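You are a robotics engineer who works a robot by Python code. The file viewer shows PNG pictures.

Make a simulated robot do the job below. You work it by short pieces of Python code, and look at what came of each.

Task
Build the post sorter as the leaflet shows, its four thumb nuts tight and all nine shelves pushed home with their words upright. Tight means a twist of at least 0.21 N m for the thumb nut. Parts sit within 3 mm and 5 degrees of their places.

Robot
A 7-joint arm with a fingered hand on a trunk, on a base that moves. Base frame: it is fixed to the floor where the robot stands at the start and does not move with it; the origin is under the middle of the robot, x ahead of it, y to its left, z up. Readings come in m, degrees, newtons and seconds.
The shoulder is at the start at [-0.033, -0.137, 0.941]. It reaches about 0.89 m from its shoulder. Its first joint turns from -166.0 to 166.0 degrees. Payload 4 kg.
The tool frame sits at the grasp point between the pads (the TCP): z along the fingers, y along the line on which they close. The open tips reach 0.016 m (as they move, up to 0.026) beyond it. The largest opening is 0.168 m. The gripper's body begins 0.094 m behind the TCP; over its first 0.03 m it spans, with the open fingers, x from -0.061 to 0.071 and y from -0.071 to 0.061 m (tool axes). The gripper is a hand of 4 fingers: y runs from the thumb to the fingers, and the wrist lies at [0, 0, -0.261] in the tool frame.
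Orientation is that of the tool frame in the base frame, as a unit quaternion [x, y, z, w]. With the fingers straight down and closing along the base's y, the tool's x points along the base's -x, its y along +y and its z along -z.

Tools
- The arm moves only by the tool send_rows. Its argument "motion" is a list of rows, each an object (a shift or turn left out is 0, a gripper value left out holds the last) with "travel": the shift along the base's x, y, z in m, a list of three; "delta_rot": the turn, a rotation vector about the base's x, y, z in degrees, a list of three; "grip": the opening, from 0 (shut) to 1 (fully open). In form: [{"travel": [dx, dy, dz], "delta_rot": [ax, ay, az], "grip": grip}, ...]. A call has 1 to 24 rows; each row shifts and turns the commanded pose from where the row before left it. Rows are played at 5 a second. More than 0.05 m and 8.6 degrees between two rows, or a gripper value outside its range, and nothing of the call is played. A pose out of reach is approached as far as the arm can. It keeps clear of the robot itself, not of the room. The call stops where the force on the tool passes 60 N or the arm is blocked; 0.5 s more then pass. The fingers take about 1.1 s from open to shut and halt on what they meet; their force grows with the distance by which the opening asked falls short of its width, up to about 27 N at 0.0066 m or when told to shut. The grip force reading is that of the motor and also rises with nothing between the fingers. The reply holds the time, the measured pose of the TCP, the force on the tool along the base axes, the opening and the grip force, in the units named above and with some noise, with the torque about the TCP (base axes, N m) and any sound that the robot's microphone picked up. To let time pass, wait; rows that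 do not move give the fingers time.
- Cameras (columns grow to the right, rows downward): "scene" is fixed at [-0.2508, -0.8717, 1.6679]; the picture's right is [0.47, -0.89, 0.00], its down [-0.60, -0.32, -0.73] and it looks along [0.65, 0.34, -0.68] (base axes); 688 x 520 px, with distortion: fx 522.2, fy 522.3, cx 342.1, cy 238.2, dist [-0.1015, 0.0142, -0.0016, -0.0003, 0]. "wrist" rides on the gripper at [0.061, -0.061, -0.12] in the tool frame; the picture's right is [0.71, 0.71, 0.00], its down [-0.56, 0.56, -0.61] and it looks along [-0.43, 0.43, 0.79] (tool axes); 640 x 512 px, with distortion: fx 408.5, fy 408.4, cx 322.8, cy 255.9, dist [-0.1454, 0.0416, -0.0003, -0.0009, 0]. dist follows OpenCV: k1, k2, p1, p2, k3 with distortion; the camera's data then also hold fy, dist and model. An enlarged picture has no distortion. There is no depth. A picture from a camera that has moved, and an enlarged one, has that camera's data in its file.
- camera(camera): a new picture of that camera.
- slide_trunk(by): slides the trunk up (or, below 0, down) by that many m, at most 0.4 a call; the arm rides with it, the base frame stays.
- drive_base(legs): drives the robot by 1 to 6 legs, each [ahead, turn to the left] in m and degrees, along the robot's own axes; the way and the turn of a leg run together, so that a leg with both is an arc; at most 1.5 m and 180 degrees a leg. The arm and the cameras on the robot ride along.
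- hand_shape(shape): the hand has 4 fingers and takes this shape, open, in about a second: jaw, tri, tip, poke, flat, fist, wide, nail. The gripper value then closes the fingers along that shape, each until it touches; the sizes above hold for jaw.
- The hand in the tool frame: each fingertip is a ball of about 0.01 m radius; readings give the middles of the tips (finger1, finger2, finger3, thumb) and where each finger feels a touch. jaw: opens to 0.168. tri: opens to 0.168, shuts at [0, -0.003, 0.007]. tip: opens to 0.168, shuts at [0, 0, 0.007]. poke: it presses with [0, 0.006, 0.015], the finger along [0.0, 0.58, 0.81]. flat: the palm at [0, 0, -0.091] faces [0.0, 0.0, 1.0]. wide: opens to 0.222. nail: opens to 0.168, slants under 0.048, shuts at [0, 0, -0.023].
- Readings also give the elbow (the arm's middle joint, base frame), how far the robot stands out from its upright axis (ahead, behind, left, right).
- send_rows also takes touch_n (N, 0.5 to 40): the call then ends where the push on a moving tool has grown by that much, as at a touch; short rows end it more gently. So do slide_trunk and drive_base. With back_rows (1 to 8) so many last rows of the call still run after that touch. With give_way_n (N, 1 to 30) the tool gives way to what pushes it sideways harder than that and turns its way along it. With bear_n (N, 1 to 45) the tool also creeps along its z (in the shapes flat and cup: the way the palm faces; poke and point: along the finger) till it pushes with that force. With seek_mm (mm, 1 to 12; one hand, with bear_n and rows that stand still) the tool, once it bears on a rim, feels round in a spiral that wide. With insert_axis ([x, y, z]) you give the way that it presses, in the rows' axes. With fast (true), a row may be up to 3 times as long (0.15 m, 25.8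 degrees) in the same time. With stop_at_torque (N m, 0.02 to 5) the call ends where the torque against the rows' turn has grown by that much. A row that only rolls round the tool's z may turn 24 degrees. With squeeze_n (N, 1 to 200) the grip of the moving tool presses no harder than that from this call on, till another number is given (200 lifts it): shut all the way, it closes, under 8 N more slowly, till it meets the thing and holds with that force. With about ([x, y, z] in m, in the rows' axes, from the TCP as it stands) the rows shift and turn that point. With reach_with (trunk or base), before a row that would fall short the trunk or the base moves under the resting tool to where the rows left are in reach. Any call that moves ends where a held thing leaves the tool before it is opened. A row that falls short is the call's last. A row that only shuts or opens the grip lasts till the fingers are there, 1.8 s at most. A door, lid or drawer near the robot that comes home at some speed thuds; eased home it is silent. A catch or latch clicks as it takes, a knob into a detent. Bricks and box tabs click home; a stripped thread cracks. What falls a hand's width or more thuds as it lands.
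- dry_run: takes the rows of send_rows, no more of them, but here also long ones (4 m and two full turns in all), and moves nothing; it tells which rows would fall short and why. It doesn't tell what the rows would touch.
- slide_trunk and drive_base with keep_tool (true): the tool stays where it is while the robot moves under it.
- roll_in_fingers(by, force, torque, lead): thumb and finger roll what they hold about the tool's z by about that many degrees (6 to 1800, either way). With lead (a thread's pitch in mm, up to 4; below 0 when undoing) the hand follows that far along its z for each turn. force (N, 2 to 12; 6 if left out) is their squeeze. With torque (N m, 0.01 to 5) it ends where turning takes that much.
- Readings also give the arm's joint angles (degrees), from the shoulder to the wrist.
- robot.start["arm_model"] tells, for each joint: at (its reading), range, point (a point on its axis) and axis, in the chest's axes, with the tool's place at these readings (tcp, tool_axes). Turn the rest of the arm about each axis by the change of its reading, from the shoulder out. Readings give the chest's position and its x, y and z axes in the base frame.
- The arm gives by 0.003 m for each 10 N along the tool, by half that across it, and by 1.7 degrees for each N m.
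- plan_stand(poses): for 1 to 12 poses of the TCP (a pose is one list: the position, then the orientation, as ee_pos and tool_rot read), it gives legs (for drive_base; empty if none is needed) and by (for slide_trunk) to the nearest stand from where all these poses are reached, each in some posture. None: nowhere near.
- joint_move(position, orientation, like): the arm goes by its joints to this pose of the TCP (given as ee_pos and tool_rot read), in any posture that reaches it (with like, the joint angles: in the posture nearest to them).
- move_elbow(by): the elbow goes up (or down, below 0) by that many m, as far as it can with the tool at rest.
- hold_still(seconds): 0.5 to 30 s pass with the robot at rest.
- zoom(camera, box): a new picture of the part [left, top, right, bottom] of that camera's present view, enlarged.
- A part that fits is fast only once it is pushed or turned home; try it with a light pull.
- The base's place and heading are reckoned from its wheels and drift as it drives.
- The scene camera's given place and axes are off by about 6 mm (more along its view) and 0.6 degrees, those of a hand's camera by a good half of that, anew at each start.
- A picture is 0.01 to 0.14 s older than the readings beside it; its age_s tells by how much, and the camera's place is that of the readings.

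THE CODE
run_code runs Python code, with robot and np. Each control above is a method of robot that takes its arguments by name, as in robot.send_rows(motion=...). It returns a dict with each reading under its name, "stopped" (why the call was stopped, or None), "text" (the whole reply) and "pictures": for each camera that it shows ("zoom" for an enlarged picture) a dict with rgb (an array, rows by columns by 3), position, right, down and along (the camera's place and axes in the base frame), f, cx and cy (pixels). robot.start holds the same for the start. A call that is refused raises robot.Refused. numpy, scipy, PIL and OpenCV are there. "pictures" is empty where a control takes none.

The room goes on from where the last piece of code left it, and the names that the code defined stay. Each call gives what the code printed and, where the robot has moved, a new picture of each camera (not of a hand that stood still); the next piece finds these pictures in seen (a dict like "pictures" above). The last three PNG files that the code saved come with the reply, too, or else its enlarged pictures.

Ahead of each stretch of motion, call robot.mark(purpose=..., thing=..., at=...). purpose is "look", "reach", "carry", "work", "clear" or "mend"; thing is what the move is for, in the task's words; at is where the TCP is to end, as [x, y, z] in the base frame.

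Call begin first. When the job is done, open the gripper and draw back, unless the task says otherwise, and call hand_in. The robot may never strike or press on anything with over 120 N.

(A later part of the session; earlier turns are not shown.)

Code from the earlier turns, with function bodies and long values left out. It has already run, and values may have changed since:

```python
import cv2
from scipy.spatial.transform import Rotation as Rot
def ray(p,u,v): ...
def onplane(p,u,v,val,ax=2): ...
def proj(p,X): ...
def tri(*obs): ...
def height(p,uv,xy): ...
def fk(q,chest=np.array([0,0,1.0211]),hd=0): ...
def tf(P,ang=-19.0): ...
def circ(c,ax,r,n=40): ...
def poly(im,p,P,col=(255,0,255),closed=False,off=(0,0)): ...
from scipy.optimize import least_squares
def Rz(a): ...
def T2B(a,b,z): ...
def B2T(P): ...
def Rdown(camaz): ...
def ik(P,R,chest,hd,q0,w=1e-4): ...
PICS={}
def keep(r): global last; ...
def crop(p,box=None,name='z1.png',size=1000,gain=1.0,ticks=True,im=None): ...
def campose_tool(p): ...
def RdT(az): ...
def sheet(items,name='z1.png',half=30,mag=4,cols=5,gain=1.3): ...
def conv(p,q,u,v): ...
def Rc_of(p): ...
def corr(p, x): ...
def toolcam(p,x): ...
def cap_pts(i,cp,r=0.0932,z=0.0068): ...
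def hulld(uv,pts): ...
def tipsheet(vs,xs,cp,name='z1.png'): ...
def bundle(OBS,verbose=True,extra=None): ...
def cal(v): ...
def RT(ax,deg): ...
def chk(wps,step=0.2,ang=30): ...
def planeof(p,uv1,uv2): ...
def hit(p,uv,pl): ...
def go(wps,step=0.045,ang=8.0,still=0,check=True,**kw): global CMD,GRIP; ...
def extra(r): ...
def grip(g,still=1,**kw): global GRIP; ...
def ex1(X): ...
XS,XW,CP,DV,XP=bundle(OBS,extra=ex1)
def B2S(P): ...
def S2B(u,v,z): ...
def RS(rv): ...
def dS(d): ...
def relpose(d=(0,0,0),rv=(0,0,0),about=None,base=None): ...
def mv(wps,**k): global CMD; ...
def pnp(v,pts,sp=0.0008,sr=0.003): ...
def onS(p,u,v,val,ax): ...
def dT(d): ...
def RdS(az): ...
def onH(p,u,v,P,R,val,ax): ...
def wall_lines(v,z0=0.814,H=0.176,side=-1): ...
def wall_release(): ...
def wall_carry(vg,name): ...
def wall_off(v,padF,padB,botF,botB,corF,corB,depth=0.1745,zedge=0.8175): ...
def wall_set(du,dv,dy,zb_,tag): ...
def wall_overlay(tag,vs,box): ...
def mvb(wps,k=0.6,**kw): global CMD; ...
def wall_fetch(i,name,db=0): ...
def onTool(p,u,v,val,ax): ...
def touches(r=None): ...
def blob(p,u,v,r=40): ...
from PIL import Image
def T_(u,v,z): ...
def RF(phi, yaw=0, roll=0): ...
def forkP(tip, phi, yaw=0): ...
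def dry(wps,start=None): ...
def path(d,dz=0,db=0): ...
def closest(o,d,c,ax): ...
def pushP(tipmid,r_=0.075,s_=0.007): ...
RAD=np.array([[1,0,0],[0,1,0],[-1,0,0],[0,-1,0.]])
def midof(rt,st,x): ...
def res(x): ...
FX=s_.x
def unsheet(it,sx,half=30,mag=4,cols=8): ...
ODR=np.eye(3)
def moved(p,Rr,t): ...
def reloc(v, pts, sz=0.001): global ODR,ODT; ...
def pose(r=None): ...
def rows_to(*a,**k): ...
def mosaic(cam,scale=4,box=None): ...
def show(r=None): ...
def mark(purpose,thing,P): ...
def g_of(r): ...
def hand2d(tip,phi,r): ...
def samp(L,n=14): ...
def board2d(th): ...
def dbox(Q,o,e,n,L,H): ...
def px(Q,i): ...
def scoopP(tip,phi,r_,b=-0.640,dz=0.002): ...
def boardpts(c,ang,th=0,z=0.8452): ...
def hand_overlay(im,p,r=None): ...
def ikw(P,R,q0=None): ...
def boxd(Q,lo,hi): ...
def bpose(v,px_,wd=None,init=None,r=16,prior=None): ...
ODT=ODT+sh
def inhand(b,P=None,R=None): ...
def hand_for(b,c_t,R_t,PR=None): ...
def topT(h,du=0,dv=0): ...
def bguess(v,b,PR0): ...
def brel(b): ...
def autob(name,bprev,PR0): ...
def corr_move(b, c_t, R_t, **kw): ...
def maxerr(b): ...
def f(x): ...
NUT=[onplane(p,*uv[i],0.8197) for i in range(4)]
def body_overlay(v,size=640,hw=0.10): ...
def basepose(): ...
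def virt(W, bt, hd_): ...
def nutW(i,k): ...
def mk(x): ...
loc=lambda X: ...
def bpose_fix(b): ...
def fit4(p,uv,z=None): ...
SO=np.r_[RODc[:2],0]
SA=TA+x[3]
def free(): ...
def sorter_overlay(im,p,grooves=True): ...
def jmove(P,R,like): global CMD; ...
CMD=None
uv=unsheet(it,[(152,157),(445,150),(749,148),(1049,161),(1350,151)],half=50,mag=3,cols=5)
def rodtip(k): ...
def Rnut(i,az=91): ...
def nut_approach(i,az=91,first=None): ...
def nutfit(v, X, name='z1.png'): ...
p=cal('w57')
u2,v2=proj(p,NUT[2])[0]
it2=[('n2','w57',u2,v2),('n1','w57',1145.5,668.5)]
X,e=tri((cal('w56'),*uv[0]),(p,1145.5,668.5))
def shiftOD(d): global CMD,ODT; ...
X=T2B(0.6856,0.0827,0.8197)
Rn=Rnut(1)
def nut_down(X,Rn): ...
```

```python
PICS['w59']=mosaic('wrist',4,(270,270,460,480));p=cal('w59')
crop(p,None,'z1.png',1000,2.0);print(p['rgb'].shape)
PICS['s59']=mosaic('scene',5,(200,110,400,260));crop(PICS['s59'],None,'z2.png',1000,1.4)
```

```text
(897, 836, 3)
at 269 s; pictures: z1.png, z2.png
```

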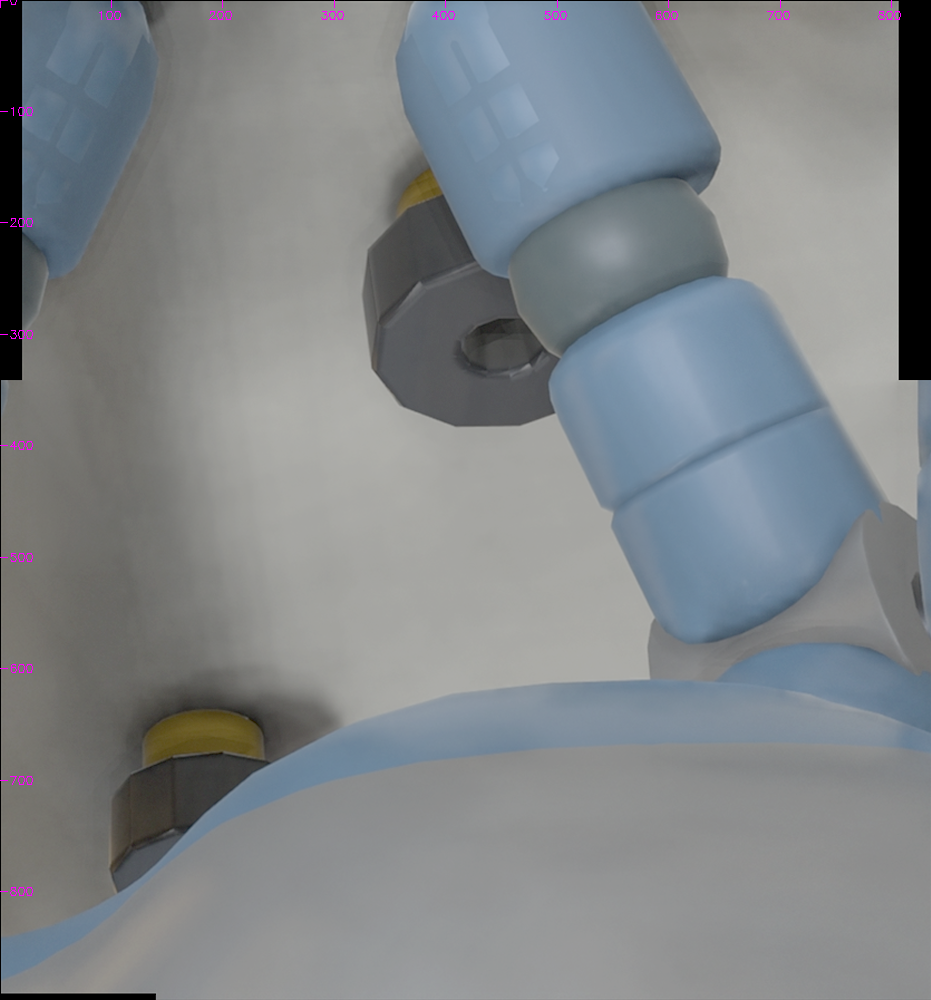

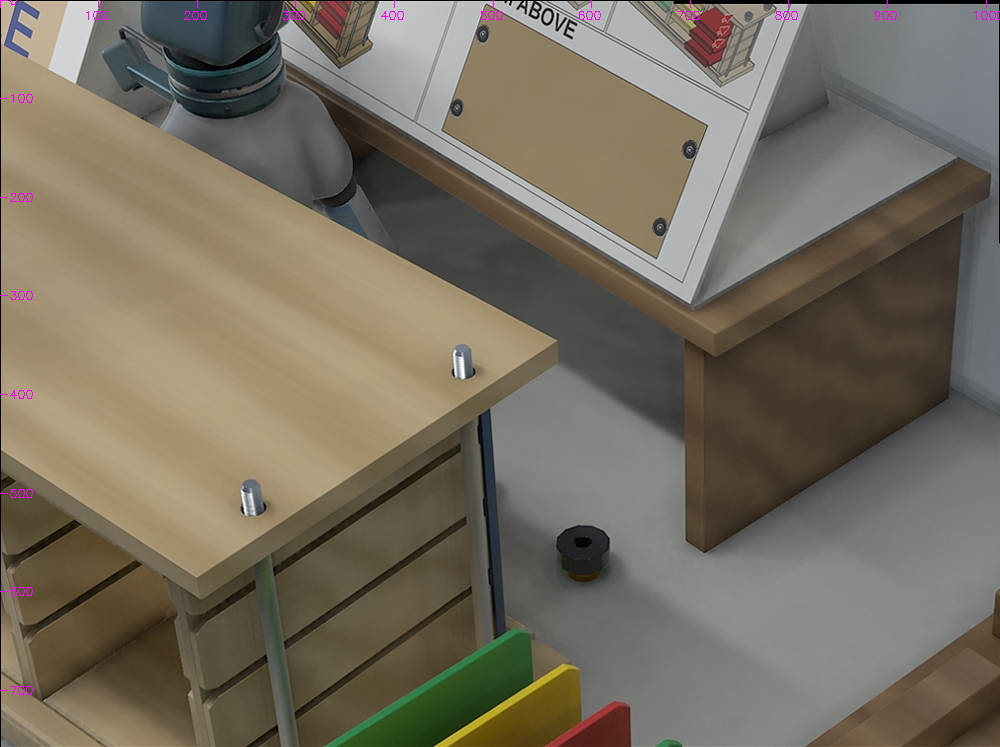

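```python
X=onplane(p,501*0.897,349*0.897,0.8197);print(B2T(X).round(4))
ps=cal('s59');s=PICS['s59']['rgb'].shape[1]/1000
for z in (0.94,0.945,0.95): print(z,B2T(onplane(ps,717*s,333*s,z)).round(4),B2T(onplane(ps,717*s,356*s,z-0.014)).round(4),B2T(onplane(ps,350*s,113*s,z)).round(4))
print('leg',B2T(onplane(ps,704*s,552*s,0.8)).round(4),B2T(onplane(ps,686*s,540*s,0.8)).round(4),'nut3',B2T(onplane(ps,583*s,543*s,0.8197)).round(4))
o,d=ray(ps,704*s,349*s);L=onplane(ps,704*s,552*s,0.8);print('leg top',closest(o,d,L,np.array([0,0,1.])))
```

```text
[0.7127 0.0292 0.8197]
0.94 [ 0.7406 -0.2069  0.94  ] [ 0.741  -0.2066  0.926 ] [0.7418 0.0704 0.94  ]
0.945 [ 0.7356 -0.2118  0.945 ] [ 0.7362 -0.2113  0.931 ] [0.7369 0.0637 0.945 ]
0.95 [ 0.7307 -0.2166  0.95  ] [ 0.7314 -0.2161  0.936 ] [0.7319 0.0569 0.95  ]
leg [ 0.7383 -0.2014  0.8   ] [ 0.7384 -0.1881  0.8   ] nut3 [ 0.6834 -0.1697  0.8197]
leg top (np.float64(0.12886175340334952), np.float64(0.0006351653778411199))
at 269 s; pictures: none, as the robot has not moved
```

```python
def hand_pts(P,R,r_):
    Q=[];rr=[]
    m=midof(r_,0.007,FX)
    for f in range(4):
        L=np.array([RAD[f]*FX[0]+[0,0,FX[1]],RAD[f]*m[0]+[0,0,m[1]],RAD[f]*r_+[0,0,0.007]]);Q.append(samp(L,8));rr.append(np.r_[np.linspace(0.013,0.0125,8),np.linspace(0.0125,0.0105,8)])
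    for s_,r2 in ((-0.091,0.05),(-0.097,0.055),(-0.106,0.055),(-0.115,0.055),(-0.125,0.049),(-0.135,0.042),(-0.15,0.034),(-0.17,0.04),(-0.19,0.042),(-0.22,0.042),(-0.26,0.05)):
        c=circ(np.array([0,0,s_]),np.array([0,0,1.]),r2,25);Q.append(c);rr.append(np.zeros(25))
    Q.append(np.array([[0.061,-0.061,-0.12],[0.045,-0.045,-0.125]]));rr.append([0.02,0.01])
    return P+np.vstack(Q)@R.T,np.concatenate(rr)
def gap_clear(P,R,r_):
    Q,rr=hand_pts(P,R,r_);T=B2T(Q);S=(Q-SO)@Rz(SA)
    return dict(slab=(boxd(T,(0.737,-0.21,0.929),(0.93,0.255,0.947))-rr).min().round(4),top=(boxd(S,(-0.1025,-0.2405,0.985),(0.1025,0.2405,1.003))-rr).min().round(4),panel=(boxd(S,(0.08,-0.207,0.8),(0.091,0.207,0.99))-rr).min().round(4))
P,R=pose();print('now',gap_clear(P,R,0.03))
Xn=X.copy()
for L in (13,15,17,19):
    Rn=RT([0,1,0],-L)@RdT(91)
    for dz in (0,0.012,0.025):
        c=Xn+dT([-0.002,0,0]);c[2]=0.812+0.0212*np.sin(np.radians(L))+dz;print(L,dz,gap_clear(c-Rn[:,2]*0.007,Rn,0.03))
```

```text
now {'slab': np.float64(0.0018), 'top': np.float64(0.0322), 'panel': np.float64(0.0351)}
13 0 {'slab': np.float64(0.0), 'top': np.float64(0.0199), 'panel': np.float64(0.0327)}
13 0.012 {'slab': np.float64(0.0), 'top': np.float64(0.0215), 'panel': np.float64(0.0355)}
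13 0.025 {'slab': np.float64(-0.0036), 'top': np.float64(0.0264), 'panel': np.float64(0.0355)}
15 0 {'slab': np.float64(0.0002), 'top': np.float64(0.0136), 'panel': np.float64(0.026)}
15 0.012 {'slab': np.float64(0.0002), 'top': np.float64(0.0148), 'panel': np.float64(0.0314)}
15 0.025 {'slab': np.float64(-0.0014), 'top': np.float64(0.0207), 'panel': np.float64(0.0319)}
17 0 {'slab': np.float64(0.0042), 'top': np.float64(0.0074), 'panel': np.float64(0.0194)}
17 0.012 {'slab': np.float64(0.0042), 'top': np.float64(0.0081), 'panel': np.float64(0.025)}
17 0.025 {'slab': np.float64(0.0004), 'top': np.float64(0.0151), 'panel': np.float64(0.0283)}
19 0 {'slab': np.float64(0.0082), 'top': np.float64(0.0013), 'panel': np.float64(0.0129)}
19 0.012 {'slab': np.float64(0.0082), 'top': np.float64(0.0014), 'panel': np.float64(0.0186)}
19 0.025 {'slab': np.float64(0.0019), 'top': np.float64(0.0097), 'panel': np.float64(0.0228)}
at 269 s; pictures: none, as the robot has not moved
```

```python
Rn=RT([0,1,0],-1.5)@RdT(90)
a0=0.683;xa,xb=B2T(Xn)[:2];bb=xb+(xa-a0)
Wm=[(T2B(0.684,0.092,0.8225),Rn,None),(T2B(0.685,0.092,0.8225),Rn,g_of(0.08)),(T2B(a0,bb,0.8215),Rn,None)]
for w,r_ in zip(Wm,(0.03,0.08,0.08)): print(gap_clear(w[0],w[1],r_))
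mark('mend','thumb nut',Wm[-1][0])
r=mvb(Wm[:1],step=0.01)
r=grip(g_of(0.08),still=2);touches()
r=go([Wm[2]],step=0.008,touch_n=4);touches()
PICS['w60']=mosaic('wrist',3);p=cal('w60');im=p['rgb'].copy();poly(im,p,circ(Xn,np.array([0,0,1.]),0.0134));crop(p,None,'z1.png',1400,1.5,im=im)
```

```text
{'slab': np.float64(0.0008), 'top': np.float64(0.0372), 'panel': np.float64(0.035)}
{'slab': np.float64(0.0), 'top': np.float64(0.0382), 'panel': np.float64(0.0229)}
{'slab': np.float64(0.0018), 'top': np.float64(0.0336), 'panel': np.float64(0.0184)}
t 269.1 stop None T [0.6844 0.0931 0.8211] F [ 0.1  0.1 -0.3] M [-0.   -0.05  0.  ] w 0.0418 gf 0.0 q [20.2, 4.2, 41.2, 97.6, 0.4, 39.8, 56.8] chest z 1.1008
   err mm [ 0.4  1.1 -1.4] deg [-0.08  0.1   0.01] tips [[0.0301, 0.0002, 0.007], [-0.0005, 0.0298, 0.0067], [-0.0301, -0.0005, 0.0068], [-0.0002, -0.0299, 0.0063]]
t 270.5 stop None T [0.6846 0.0932 0.8213] F [-1.5  0.1  0.1] M [-0.   -0.05 -0.02] w 0.1386 gf 0.1 q [20.2, 4.2, 41.2, 97.7, 0.5, 39.7, 56.8] chest z 1.1008
   ['mean force: [-0.64, 0.2, -0.5]']
   tips [[0.0784, -0.0012, 0.0076], [0.0002, 0.0787, 0.0069], [-0.0792, -0.0003, 0.007], [-0.0001, -0.0796, 0.0062]]
  tips T [[0.7393, 0.1495, 0.8151], [0.7405, 0.0377, 0.8159], [0.6285, 0.0374, 0.8129], [0.6284, 0.1494, 0.8136]]
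t 272.2 stop None T [0.6831 0.0599 0.8222] F [-0.2  0.4 -0.3] M [-0.03 -0.01  0.01] w 0.1386 gf 0.0 q [22.6, 5.4, 39.9, 100.1, 0.3, 38.7, 53.3] chest z 1.1008
   err mm [0.1 1.  0.7] deg [0.02 0.16 0.01] tips [[0.0784, -0.0012, 0.0076], [0.0002, 0.0787, 0.0069], [-0.0792, -0.0003, 0.007], [-0.0001, -0.0796, 0.0062]]
  tips T [[0.7378, 0.1162, 0.8159], [0.739, 0.0044, 0.8166], [0.6271, 0.0041, 0.8139], [0.6269, 0.1161, 0.8147]]
at 272 s; pictures: scene, wrist, z1.png
```

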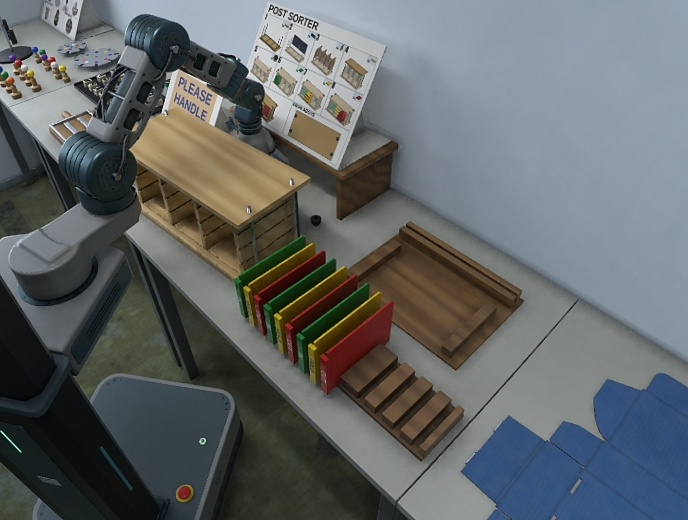

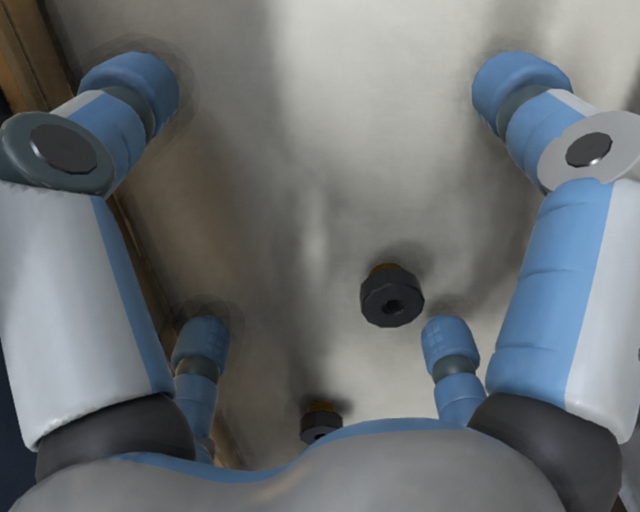

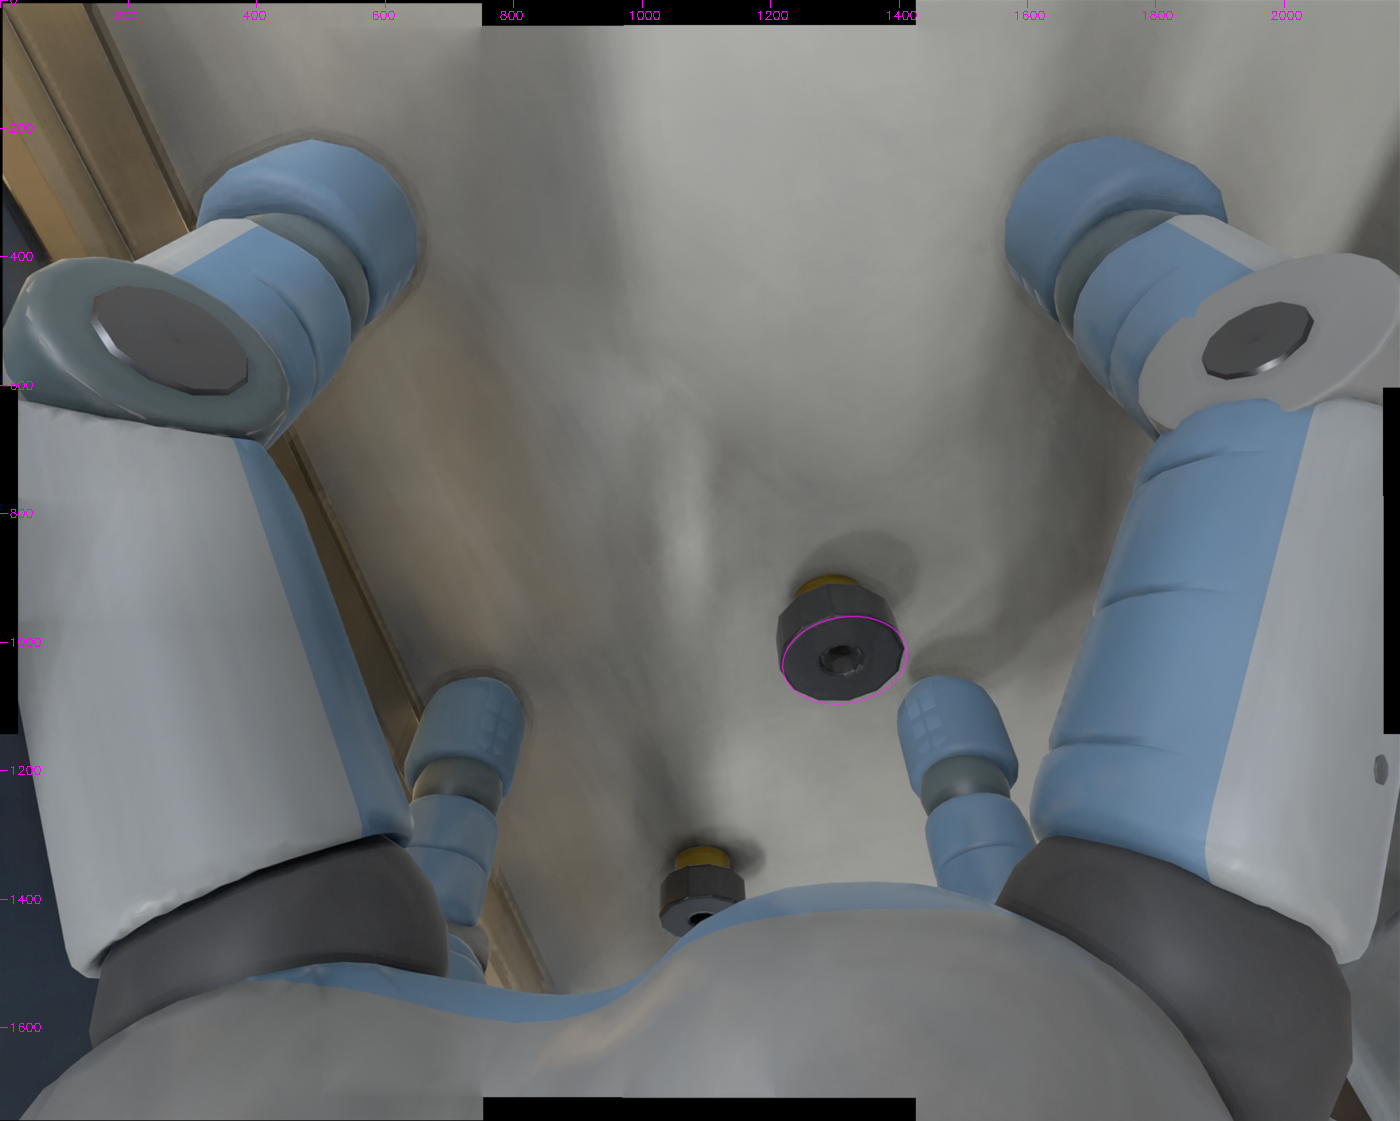

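```python
mark('reach','thumb nut',pose()[0])
r=go([(CMD[0]+[0,0,-0.0015],CMD[1],0.12,0.0002)],check=False,squeeze_n=10);touches()
r=grip(0.0,still=1);touches()
PICS['w61']=mosaic('wrist',4,(200,130,450,350));p=cal('w61');P,R=pose();im=p['rgb'].copy();poly(im,p,circ(np.r_[(P+R[:,2]*0.003)[:2],0.8197],np.array([0,0,1.]),0.0134));crop(p,None,'z1.png',1000,1.8,im=im)
```

```text
t 278.2 stop None T [0.6837 0.0609 0.8209] F [ 1.1  0.2 -0.4] M [-0.01  0.02 -0.01] w 0.0363 gf 9.6 q [22.5, 5.3, 40.2, 99.8, 0.3, 38.7, 53.3] chest z 1.1008
   ['touch: [[0.0112, 0.0022, 0.0014], [-0.0016, 0.0157, 0.0055], [-0.0162, 0.0028, 0.0048], [-0.0024, -0.0104, 0.0029]]']
   err mm [0.7 2.  0.9] deg [-0.08  0.1   0.01] tips [[0.0183, -0.0002, 0.0021], [-0.0001, 0.0236, 0.0054], [-0.0245, -0.0008, 0.0046], [-0.0006, -0.0205, 0.0032]]
  tips T [[0.6966, 0.0739, 0.8191], [0.7005, 0.0441, 0.8159], [0.6659, 0.0441, 0.8159], [0.6689, 0.0749, 0.8173]]
  touch [[0.0112, 0.0022, 0.0014], [-0.0016, 0.0157, 0.0055], [-0.0162, 0.0028, 0.0048], [-0.0024, -0.0104, 0.0029]]
  touch T [[0.6932, 0.0672, 0.8197], [0.6938, 0.0486, 0.8157], [0.6744, 0.0474, 0.8159], [0.6747, 0.0665, 0.8178]]
t 278.7 stop None T [0.6837 0.0609 0.8209] F [-0.1  1.2  0.5] M [ 0.02 -0.02  0.03] w 0.0358 gf 9.5 q [22.5, 5.3, 40.2, 99.8, 0.3, 38.7, 53.3] chest z 1.1008
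   ['mean force: [0.02, -0.12, 0.08]', 'touch: [[0.0107, 0.0026, 0.002], [-0.0017, 0.0168, 0.0049], [-0.0171, 0.0022, 0.0051], [-0.0027, -0.0109, 0.0038]]']
   tips [[0.0183, -0.0002, 0.0021], [-0.0001, 0.0236, 0.0054], [-0.0245, -0.0008, 0.0046], [0.0002, -0.0188, 0.0033]]
  tips T [[0.6966, 0.0739, 0.8191], [0.7005, 0.0441, 0.8159], [0.6659, 0.0441, 0.8159], [0.6706, 0.0743, 0.8173]]
  touch [[0.0107, 0.0026, 0.002], [-0.0017, 0.0168, 0.0049], [-0.0171, 0.0022, 0.0051], [-0.0027, -0.0109, 0.0038]]
  touch T [[0.6932, 0.0666, 0.8191], [0.6945, 0.0478, 0.8163], [0.6733, 0.0472, 0.8156], [0.6742, 0.0667, 0.8169]]
at 279 s; pictures: scene, wrist, z1.png
```

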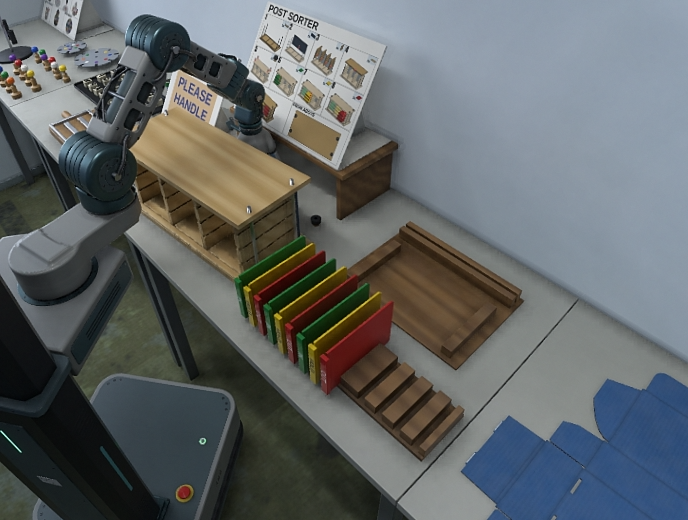

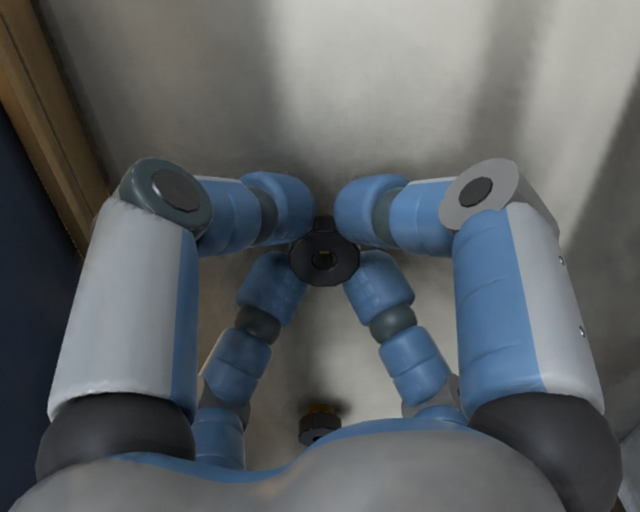

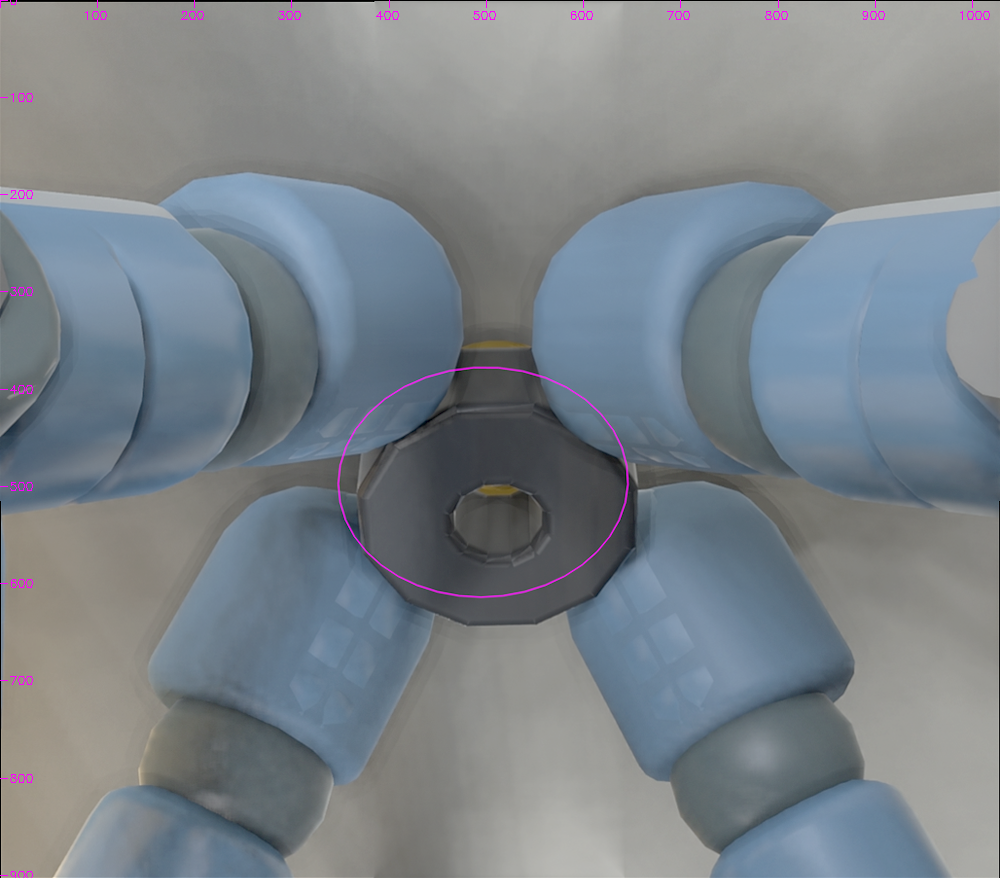

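```python
s=PICS['w61']['rgb'].shape[1]/1000
def nut_in_hand(v,u,w):
    P,R=PICS[v]['pose'];X=onplane(cal(v),u,w,0.8197);t=R.T@(X-[0,0,0.0197]-P);ax=R.T@[0,0,1.];print('foot in tool',t.round(4),'axis',ax.round(3));return t,ax
NT,NA=nut_in_hand('w61',499*s,522*s)
def nut_pose(k,h,R,d=(0,0)): return rodtip(k)+dT([d[0],d[1],h])-R@NT
def nut_carry(k,az_turn,ax=None):
    P,R=pose();T=B2T(P);ax=(0.6065-0.0766*T[1]+0.736)/2 if ax is None else ax
    R2=Rz(az_turn)@R;R1=Rz(az_turn*0.15)@R
    W=[(P+dT([-0.004,0,0.016]),R,None,0.008),(T2B(ax+0.002,T[1],0.88),R,None,0.025),(T2B(ax+0.002,T[1],1.03),R,None),(T2B(ax-0.025,T[1],1.075),R1,None),(nut_pose(k,0.03,R2),R2,None),(nut_pose(k,0.013,R2),R2,None,0.012)]
    mark('carry','thumb nut',nut_pose(k,0,R2));return mv(W,still=1)
r=nut_carry('FL',90);touches()
def nut_views(k,n):
    X=rodtip(k);P,R=pose();u,v=proj(corr(robot.camera(camera='scene')['pictures']['scene'],XS),X+[0,0,0.012])[0]
    PICS['s%d'%n]=mosaic('scene',6,(int(u-50),int(v-40),int(u+50),int(v+40)));PICS['w%d'%n]=mosaic('wrist',4,(250,90,400,300));out=[]
    F=P+R@NT;A=R@NA
    for nm in ('s%d'%n,'w%d'%n):
        p=cal(nm);u,v=proj(p,X+[0,0,0.012])[0];h=(0.032 if nm[0]=='s' else 0.026)*p['f']/np.linalg.norm(X-p['position']);m=400/h
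        q=dict(p);q['f']=p['f']*m;q['cx']=(p['cx']-u)*m+400;q['cy']=(p['cy']-v)*m+400
        im=cv2.warpAffine(p['rgb'],np.array([[m,0,400-u*m],[0,m,400-v*m]]),(800,800),flags=cv2.INTER_CUBIC);im=(255*(im/255.)**(1/1.5)).astype(np.uint8).copy()
        poly(im,q,circ(X,np.array([0,0,1.]),0.003),(0,255,255));poly(im,q,circ(X-[0,0,0.0128],np.array([0,0,1.]),0.0055),(0,255,255))
        for hh,r_ in ((0,0.0083),(0.0197,0.0134),(0.0197,0.0039)): poly(im,q,circ(F+A*hh,A,r_))
        out.append(im);VIEW[nm]=q
    Image.fromarray(np.hstack(out)).save('z1.png');print('foot vs rod (T, mm)',(B2T(F-X)*1000).round(1))
VIEW={}
nut_views('FL',62)
```

```text
foot in tool [-0.0021  0.0036  0.0209] axis [ 0.016  0.018 -1.   ]
t 283.7 stop None T [0.4223 0.2247 1.0473] F [ 0.3 -0.3 -0.1] M [ 0.01 -0.04  0.  ] w 0.0351 gf 9.5 q [9.6, -21.0, -16.4, 124.3, -2.9, 71.1, 5.6] chest z 1.1007
   ['touch: [[0.0108, 0.0027, 0.0014], [-0.0022, 0.0173, 0.0051], [-0.0169, 0.0018, 0.0051], [-0.0025, -0.0109, 0.0025]]']
   err mm [-0.7 -3.1 -2.4] deg [-0.09  0.13 -0.1 ] tips [[0.0183, -0.0002, 0.0021], [-0.0001, 0.0236, 0.0054], [-0.0245, -0.0008, 0.0046], [0.0002, -0.0188, 0.0033]]
  tips T [[0.4092, 0.2375, 1.0455], [0.4391, 0.2414, 1.0423], [0.439, 0.2069, 1.0423], [0.4088, 0.2116, 1.0437]]
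  touch [[0.0108, 0.0027, 0.0014], [-0.0022, 0.0173, 0.0051], [-0.0169, 0.0018, 0.0051], [-0.0025, -0.0109, 0.0025]]
  touch T [[0.4166, 0.2343, 1.0461], [0.4361, 0.2354, 1.0424], [0.4355, 0.2141, 1.042], [0.4163, 0.2153, 1.0446]]
foot vs rod (T, mm) [-0.8 -3.1 10.6]
at 284 s; pictures: scene, wrist, z1.png
```

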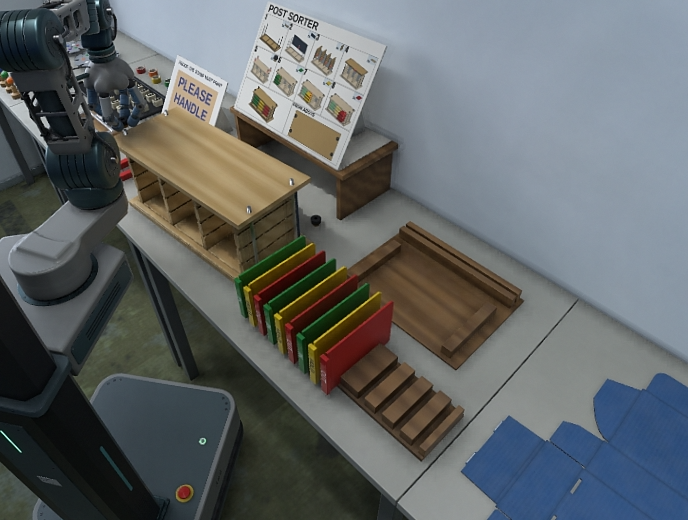

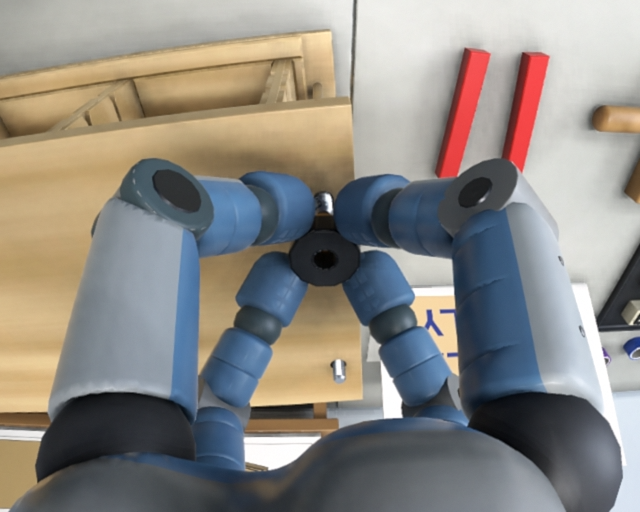

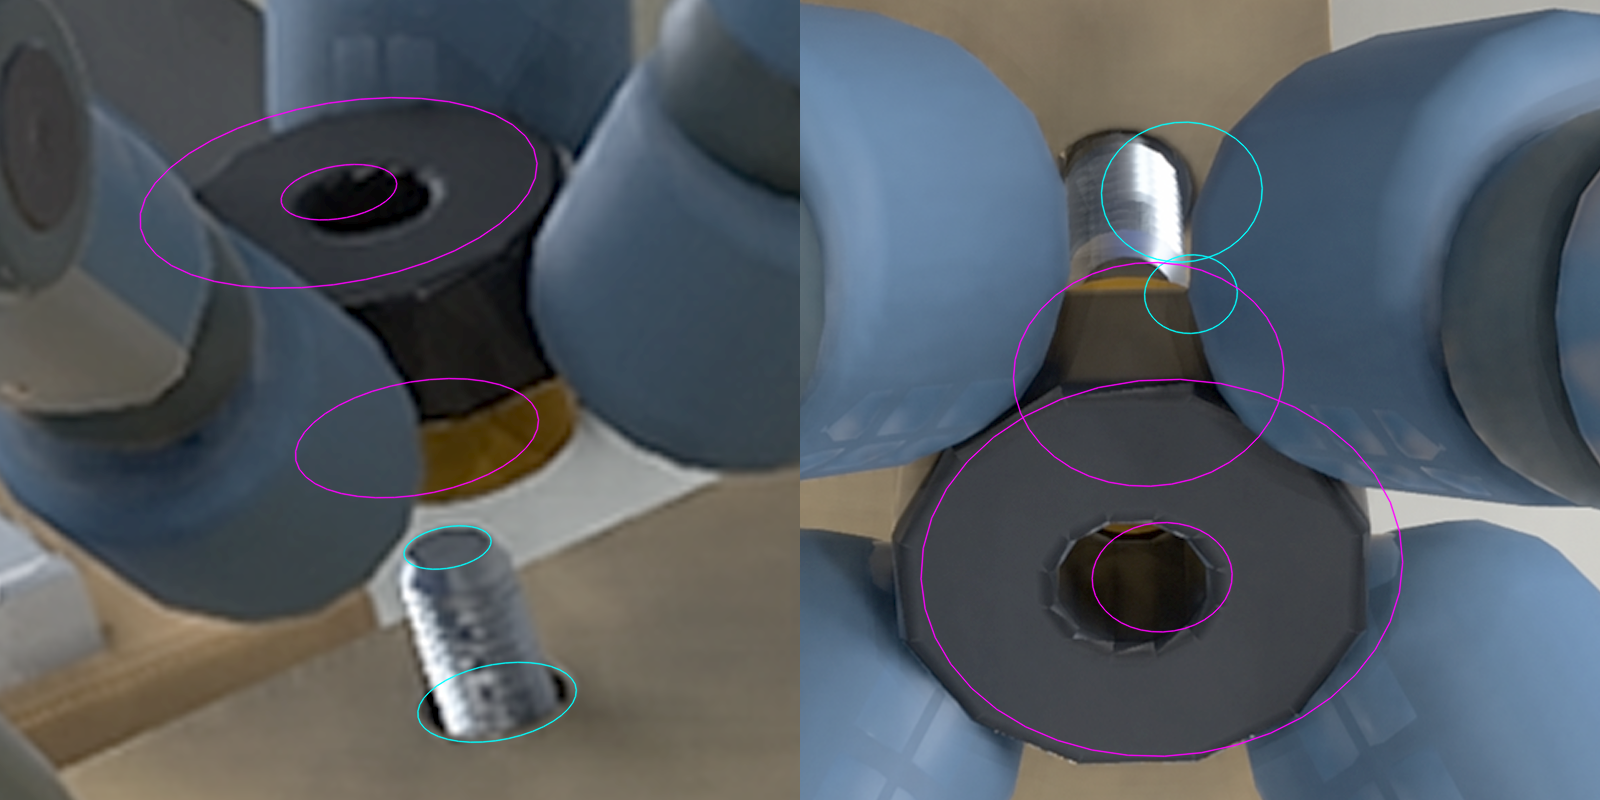

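```python
def nut_solve(k,n,bore_s,hole_w,bore_w):
    qs,qw=VIEW['s%d'%n],VIEW['w%d'%n];X=rodtip(k);P,R=pose();top0=P+R@(NT+NA*0.0197)
    # the nut in the hand camera's own frame: along its pixel's ray, at the known range
    o,d=ray(qw,bore_w[0]-800,bore_w[1]);top=o+d*np.linalg.norm(top0-o)
    def f(x):
        e=[(proj(moved(qw,np.eye(3),x),X-[0,0,0.0128])[0]-[hole_w[0]-800,hole_w[1]])/15]
        if bore_s is not None: e.append((proj(qs,top+x)[0]-bore_s)/15)
        return np.concatenate(e+[x/0.005])
    s_=least_squares(f,np.zeros(3),x_scale=0.001);foot=top+s_.x-R@NA*0.0197
    print('hand bias',(B2T(s_.x)*1000).round(1),'res',s_.fun[:-3].round(2),'foot vs rod T mm',(B2T(foot-X)*1000).round(1));return foot-X
e=nut_solve('FL',62,(368,204),(1128,192),(1133,586))
```

```text
hand bias [ 1.9  3.5 -2.8] res [ 0.24 -0.07 -0.17 -0.05] foot vs rod T mm [ 1.5 -1.2  8. ]
at 284 s; pictures: none, as the robot has not moved
```

```python
def pose2():
    # tool pose from a fresh hand picture's data
    p=moved(robot.camera(camera='wrist')['pictures']['wrist'],ODR,ODT);return campose_tool(p)
print(B2T(pose2()[0]),B2T(pose()[0]),B2T(CMD[0]))
r=go([(CMD[0]-e+[0,0,0.0025],CMD[1],None)],step=0.003,still=2,check=False)
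nut_views('FL',63)
```

```text
[0.4226 0.225  1.0479] [0.4223 0.2247 1.0473] [0.423  0.2277 1.0497]
t 284.6 stop None T [0.4202 0.2274 1.0429] F [-0.2 -0.7  0.4] M [-0.03 -0.03  0.  ] w 0.0351 gf 10.0 q [9.3, -21.1, -16.2, 125.1, -2.8, 70.0, 5.8] chest z 1.1006
   ['mean force: [0.01, -0.28, -0.2]', 'touch: [[0.0115, 0.0022, 0.0019], [-0.0021, 0.0156, 0.005], [-0.017, 0.0018, 0.0052], [-0.0027, -0.0112, 0.0029]]']
   err mm [-1.3 -1.6 -1.3] deg [ 0.02  0.1  -0.1 ] tips [[0.0183, -0.0002, 0.0021], [-0.0001, 0.0236, 0.0054], [-0.0245, -0.0008, 0.0046], [0.0002, -0.0188, 0.0033]]
foot vs rod (T, mm) [-2.8 -0.4  6.2]
at 285 s; pictures: scene, wrist, z1.png
```

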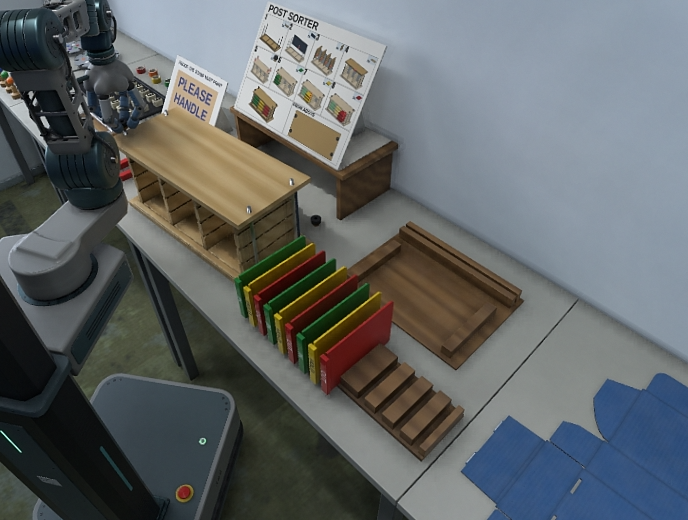

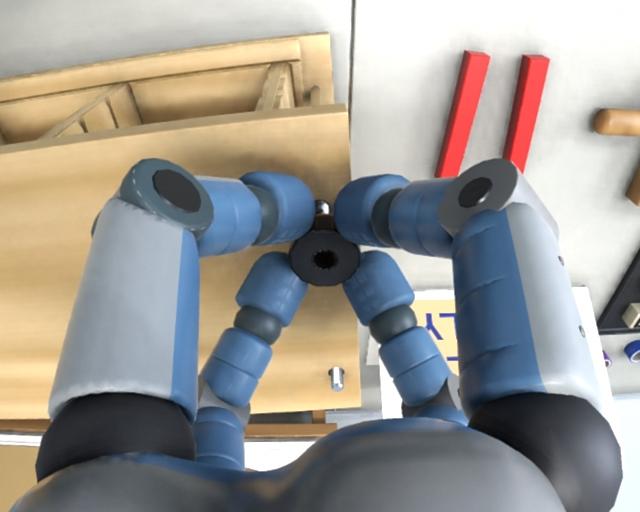

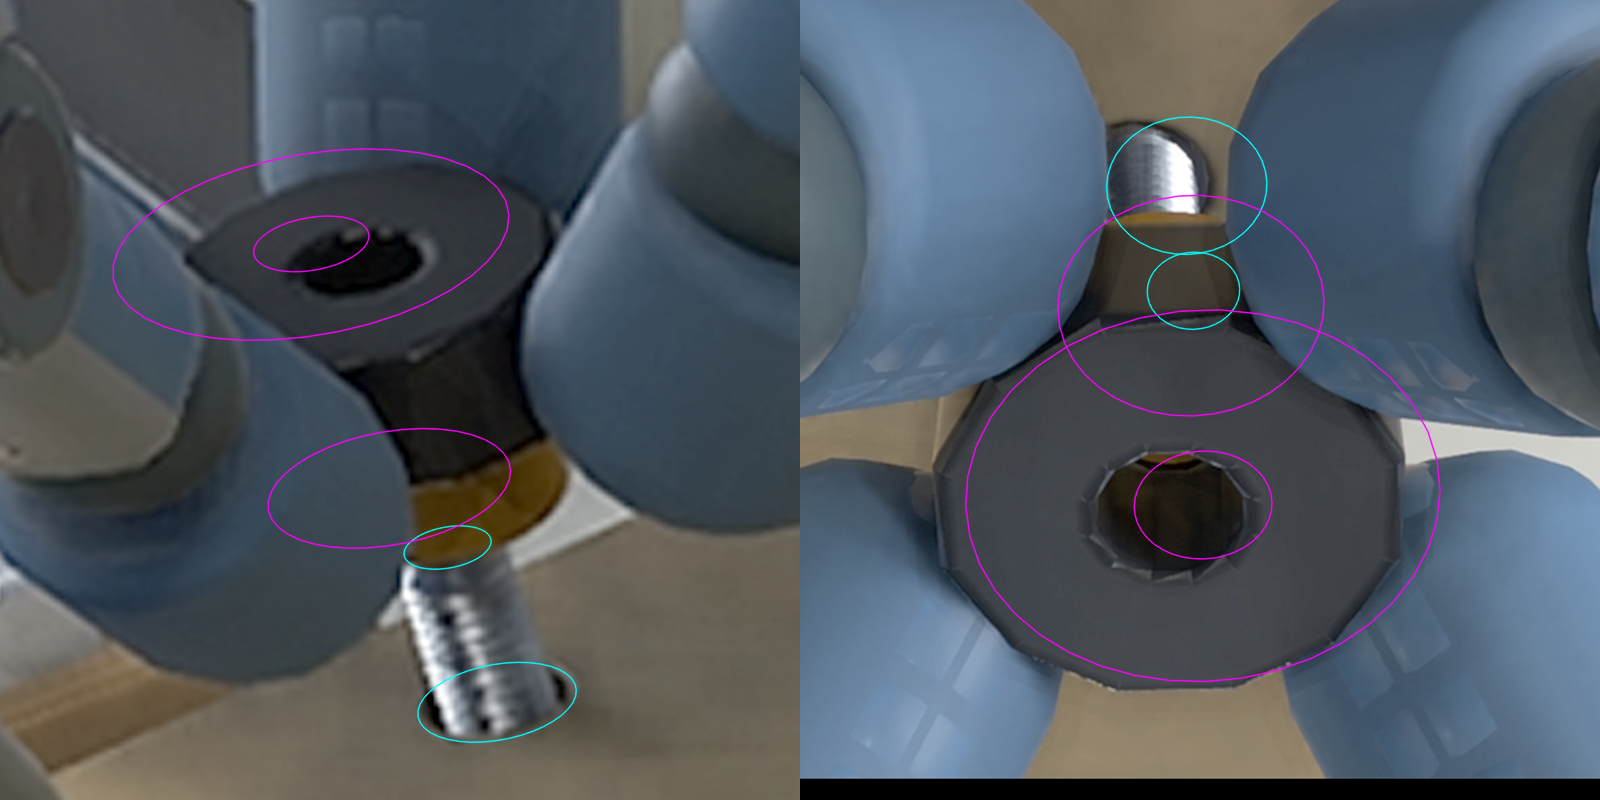

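```python
e=nut_solve('FL',63,(357,264),(1135,190),(1171,514))
for nm in ('w61','w62','w63'):
    P_,R_=PICS[nm]['pose'];Pc_,Rc_=campose_tool(PICS[nm]);print(nm,(R_.T@(Pc_-P_)*1000).round(1),np.degrees(Rot.from_matrix(R_.T@Rc_).as_rotvec()).round(2),PICS[nm]['spread'])
print(PICS['w61']['rgb'].shape)
```

```text
hand bias [ 2.4  3.3 -3.8] res [ 0.25 -0.28 -0.35  0.1 ] foot vs rod T mm [0.  1.1 2.7]
w61 [1.1 1.7 0.6] [ 0.12 -0.08  0.06] [0. 0. 0.]
w62 [ 0.   0.5 -0.6] [-0.1   0.14 -0.14] [0. 0. 0.]
w63 [-0.1  0.3 -0.9] [ 0.14 -0.   -0.07] [0. 0. 0.]
(903, 1028, 3)
at 285 s; pictures: none, as the robot has not moved
```

```python
_P,_R=campose_tool(PICS['w61']);PICS['w61']['pose']=(_P,_R);NT,NA=nut_in_hand('w61',499*s,522*s)
z0=pose2()[0][2]
r=go([(CMD[0]+dT([0,-0.0018,-0.0015]),CMD[1],None),(CMD[0]+dT([0,-0.0018,-0.011]),CMD[1],None)],step=0.0015,touch_n=3,check=False)
print('went down',z0-pose2()[0][2])
nut_views('FL',64)
```

```text
foot in tool [-0.0032  0.0019  0.0204] axis [ 0.015  0.016 -1.   ]
t 286.8 stop stopped in row 9: the held thing left the tool; the commanded pose is now the measured one T [0.4194 0.227  1.0358] F [-0.2 -0.1 -0.4] M [-0.02 -0.01  0.  ] w 0.0348 gf 9.3 q [10.6, -23.1, -15.6, 126.1, -2.6, 68.4, 6.3] chest z 1.1006
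   ['touch: [[0.0114, 0.0008, 0.0035], [-0.0014, 0.0162, 0.0048], [-0.0176, 0.001, 0.0046], [-0.0021, -0.0118, 0.0039]]', 'stopped in row 9: the held thing left the tool; the commanded pose is now the measured one']
   err mm [-2.1 -0.2  2.6] deg [ 0.02  0.1  -0.1 ] tips [[0.0188, 0.0001, 0.0031], [-0.0001, 0.0236, 0.0054], [-0.0245, -0.0008, 0.0046], [-0.0002, -0.0205, 0.0035]]
went down 0.008744420490981453
foot vs rod (T, mm) [-4.1 -2.7 -0.4]
at 287 s; pictures: scene, wrist, z1.png
```

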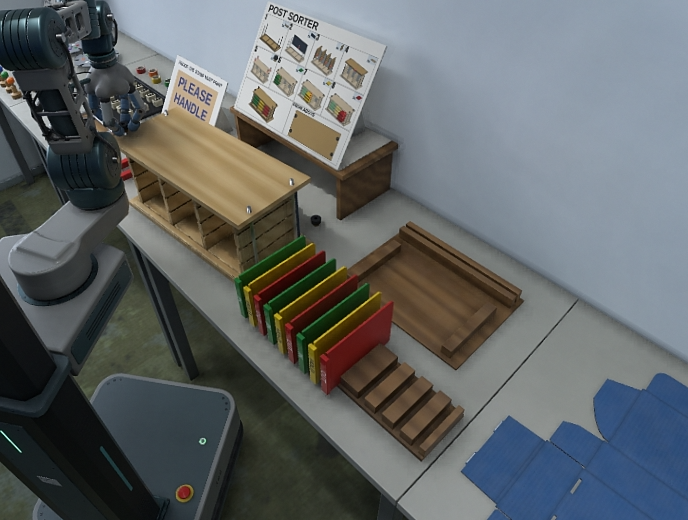

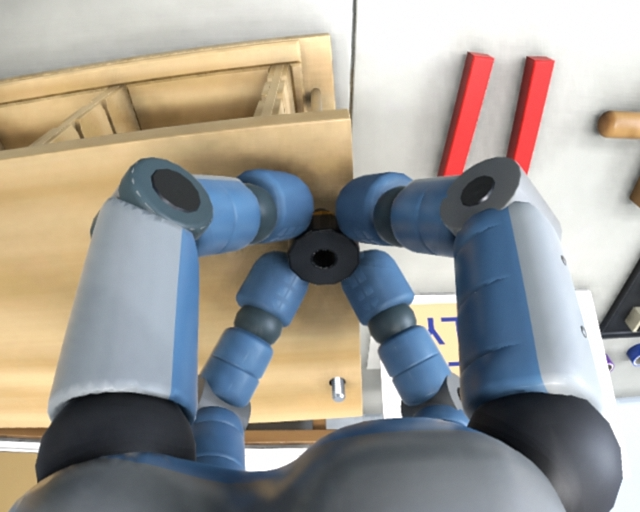

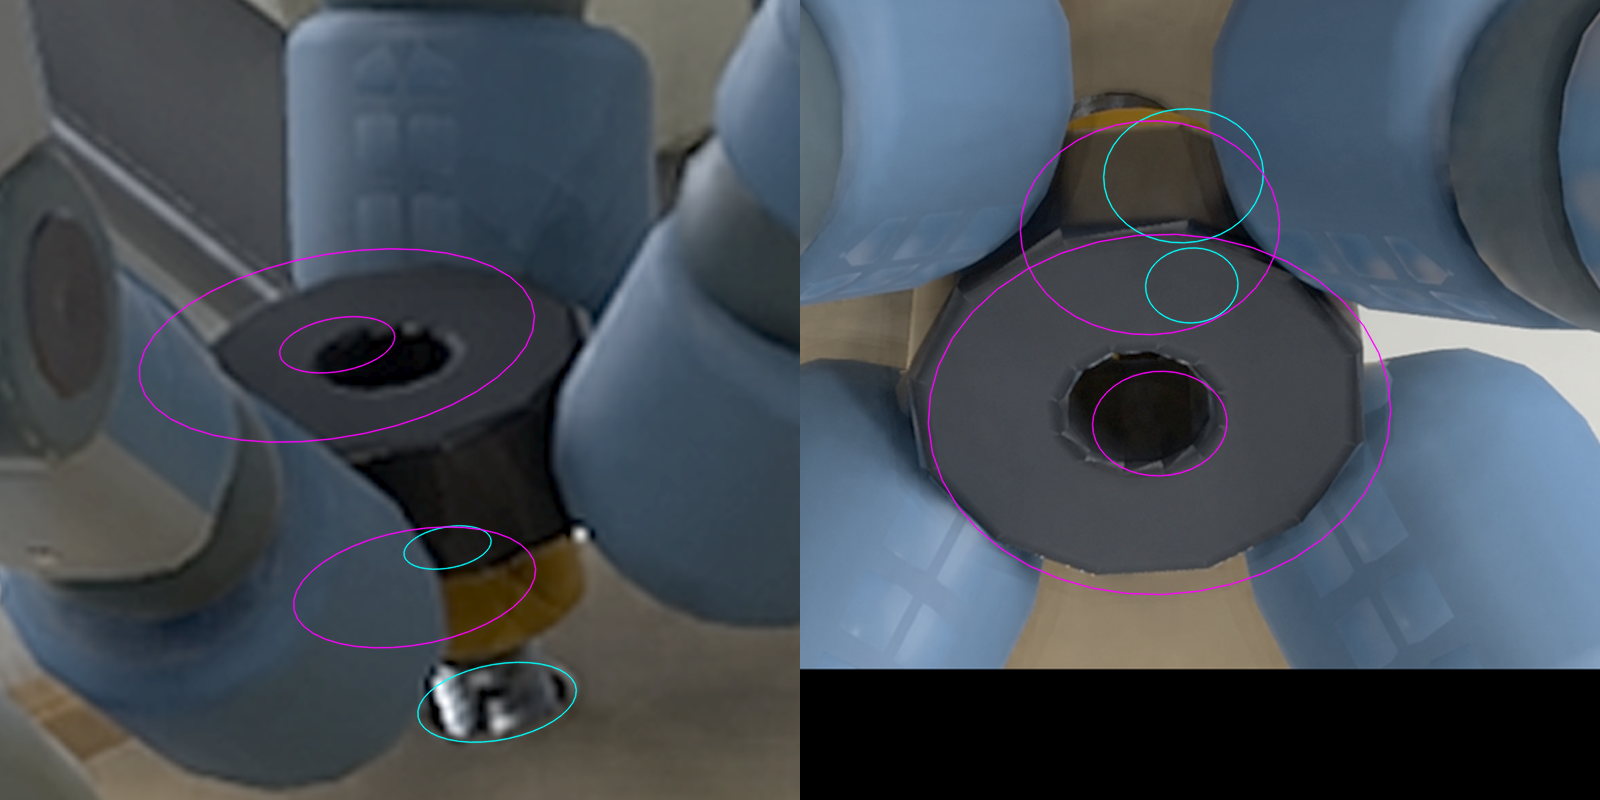

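```python
mark('work','thumb nut',rodtip('FL')+[0,0,0.008])
r=keep(robot.hand_shape(shape='tip'));GRIP=1.0;show(r);print(r['fingertips'])
PICS['w65']=mosaic('wrist',4,(250,170,400,320));p=cal('w65');crop(p,None,'z2.png',700,1.8);print(p['rgb'].shape)
Pc_,Rc_=campose_tool(PICS['w65']);top=Pc_+Rc_@(NT+NA*0.0197);print(B2T(top),proj(p,top),B2T(Pc_),B2T(pose()[0]))
```

```text
t 287.7 stop None T [0.4193 0.227  1.0359] F [ 0.1  0.  -0.2] M [-0.   -0.02 -0.03] w 0.1672 gf 0.0 q [10.6, -23.1, -15.6, 126.1, -2.6, 68.4, 6.4] chest z 1.1006
[[0.119, -0.0003, -0.0086], [0.0001, 0.0878, 0.0091], [-0.1145, 0.0, -0.0053], [-0.0001, -0.0912, 0.0082]]
(606, 635, 3)
[0.4231 0.2256 1.0344] [[304.8435 365.5015]] [0.4195 0.2261 1.0351] [0.4193 0.227  1.0359]
at 288 s; pictures: scene, wrist, z2.png
```

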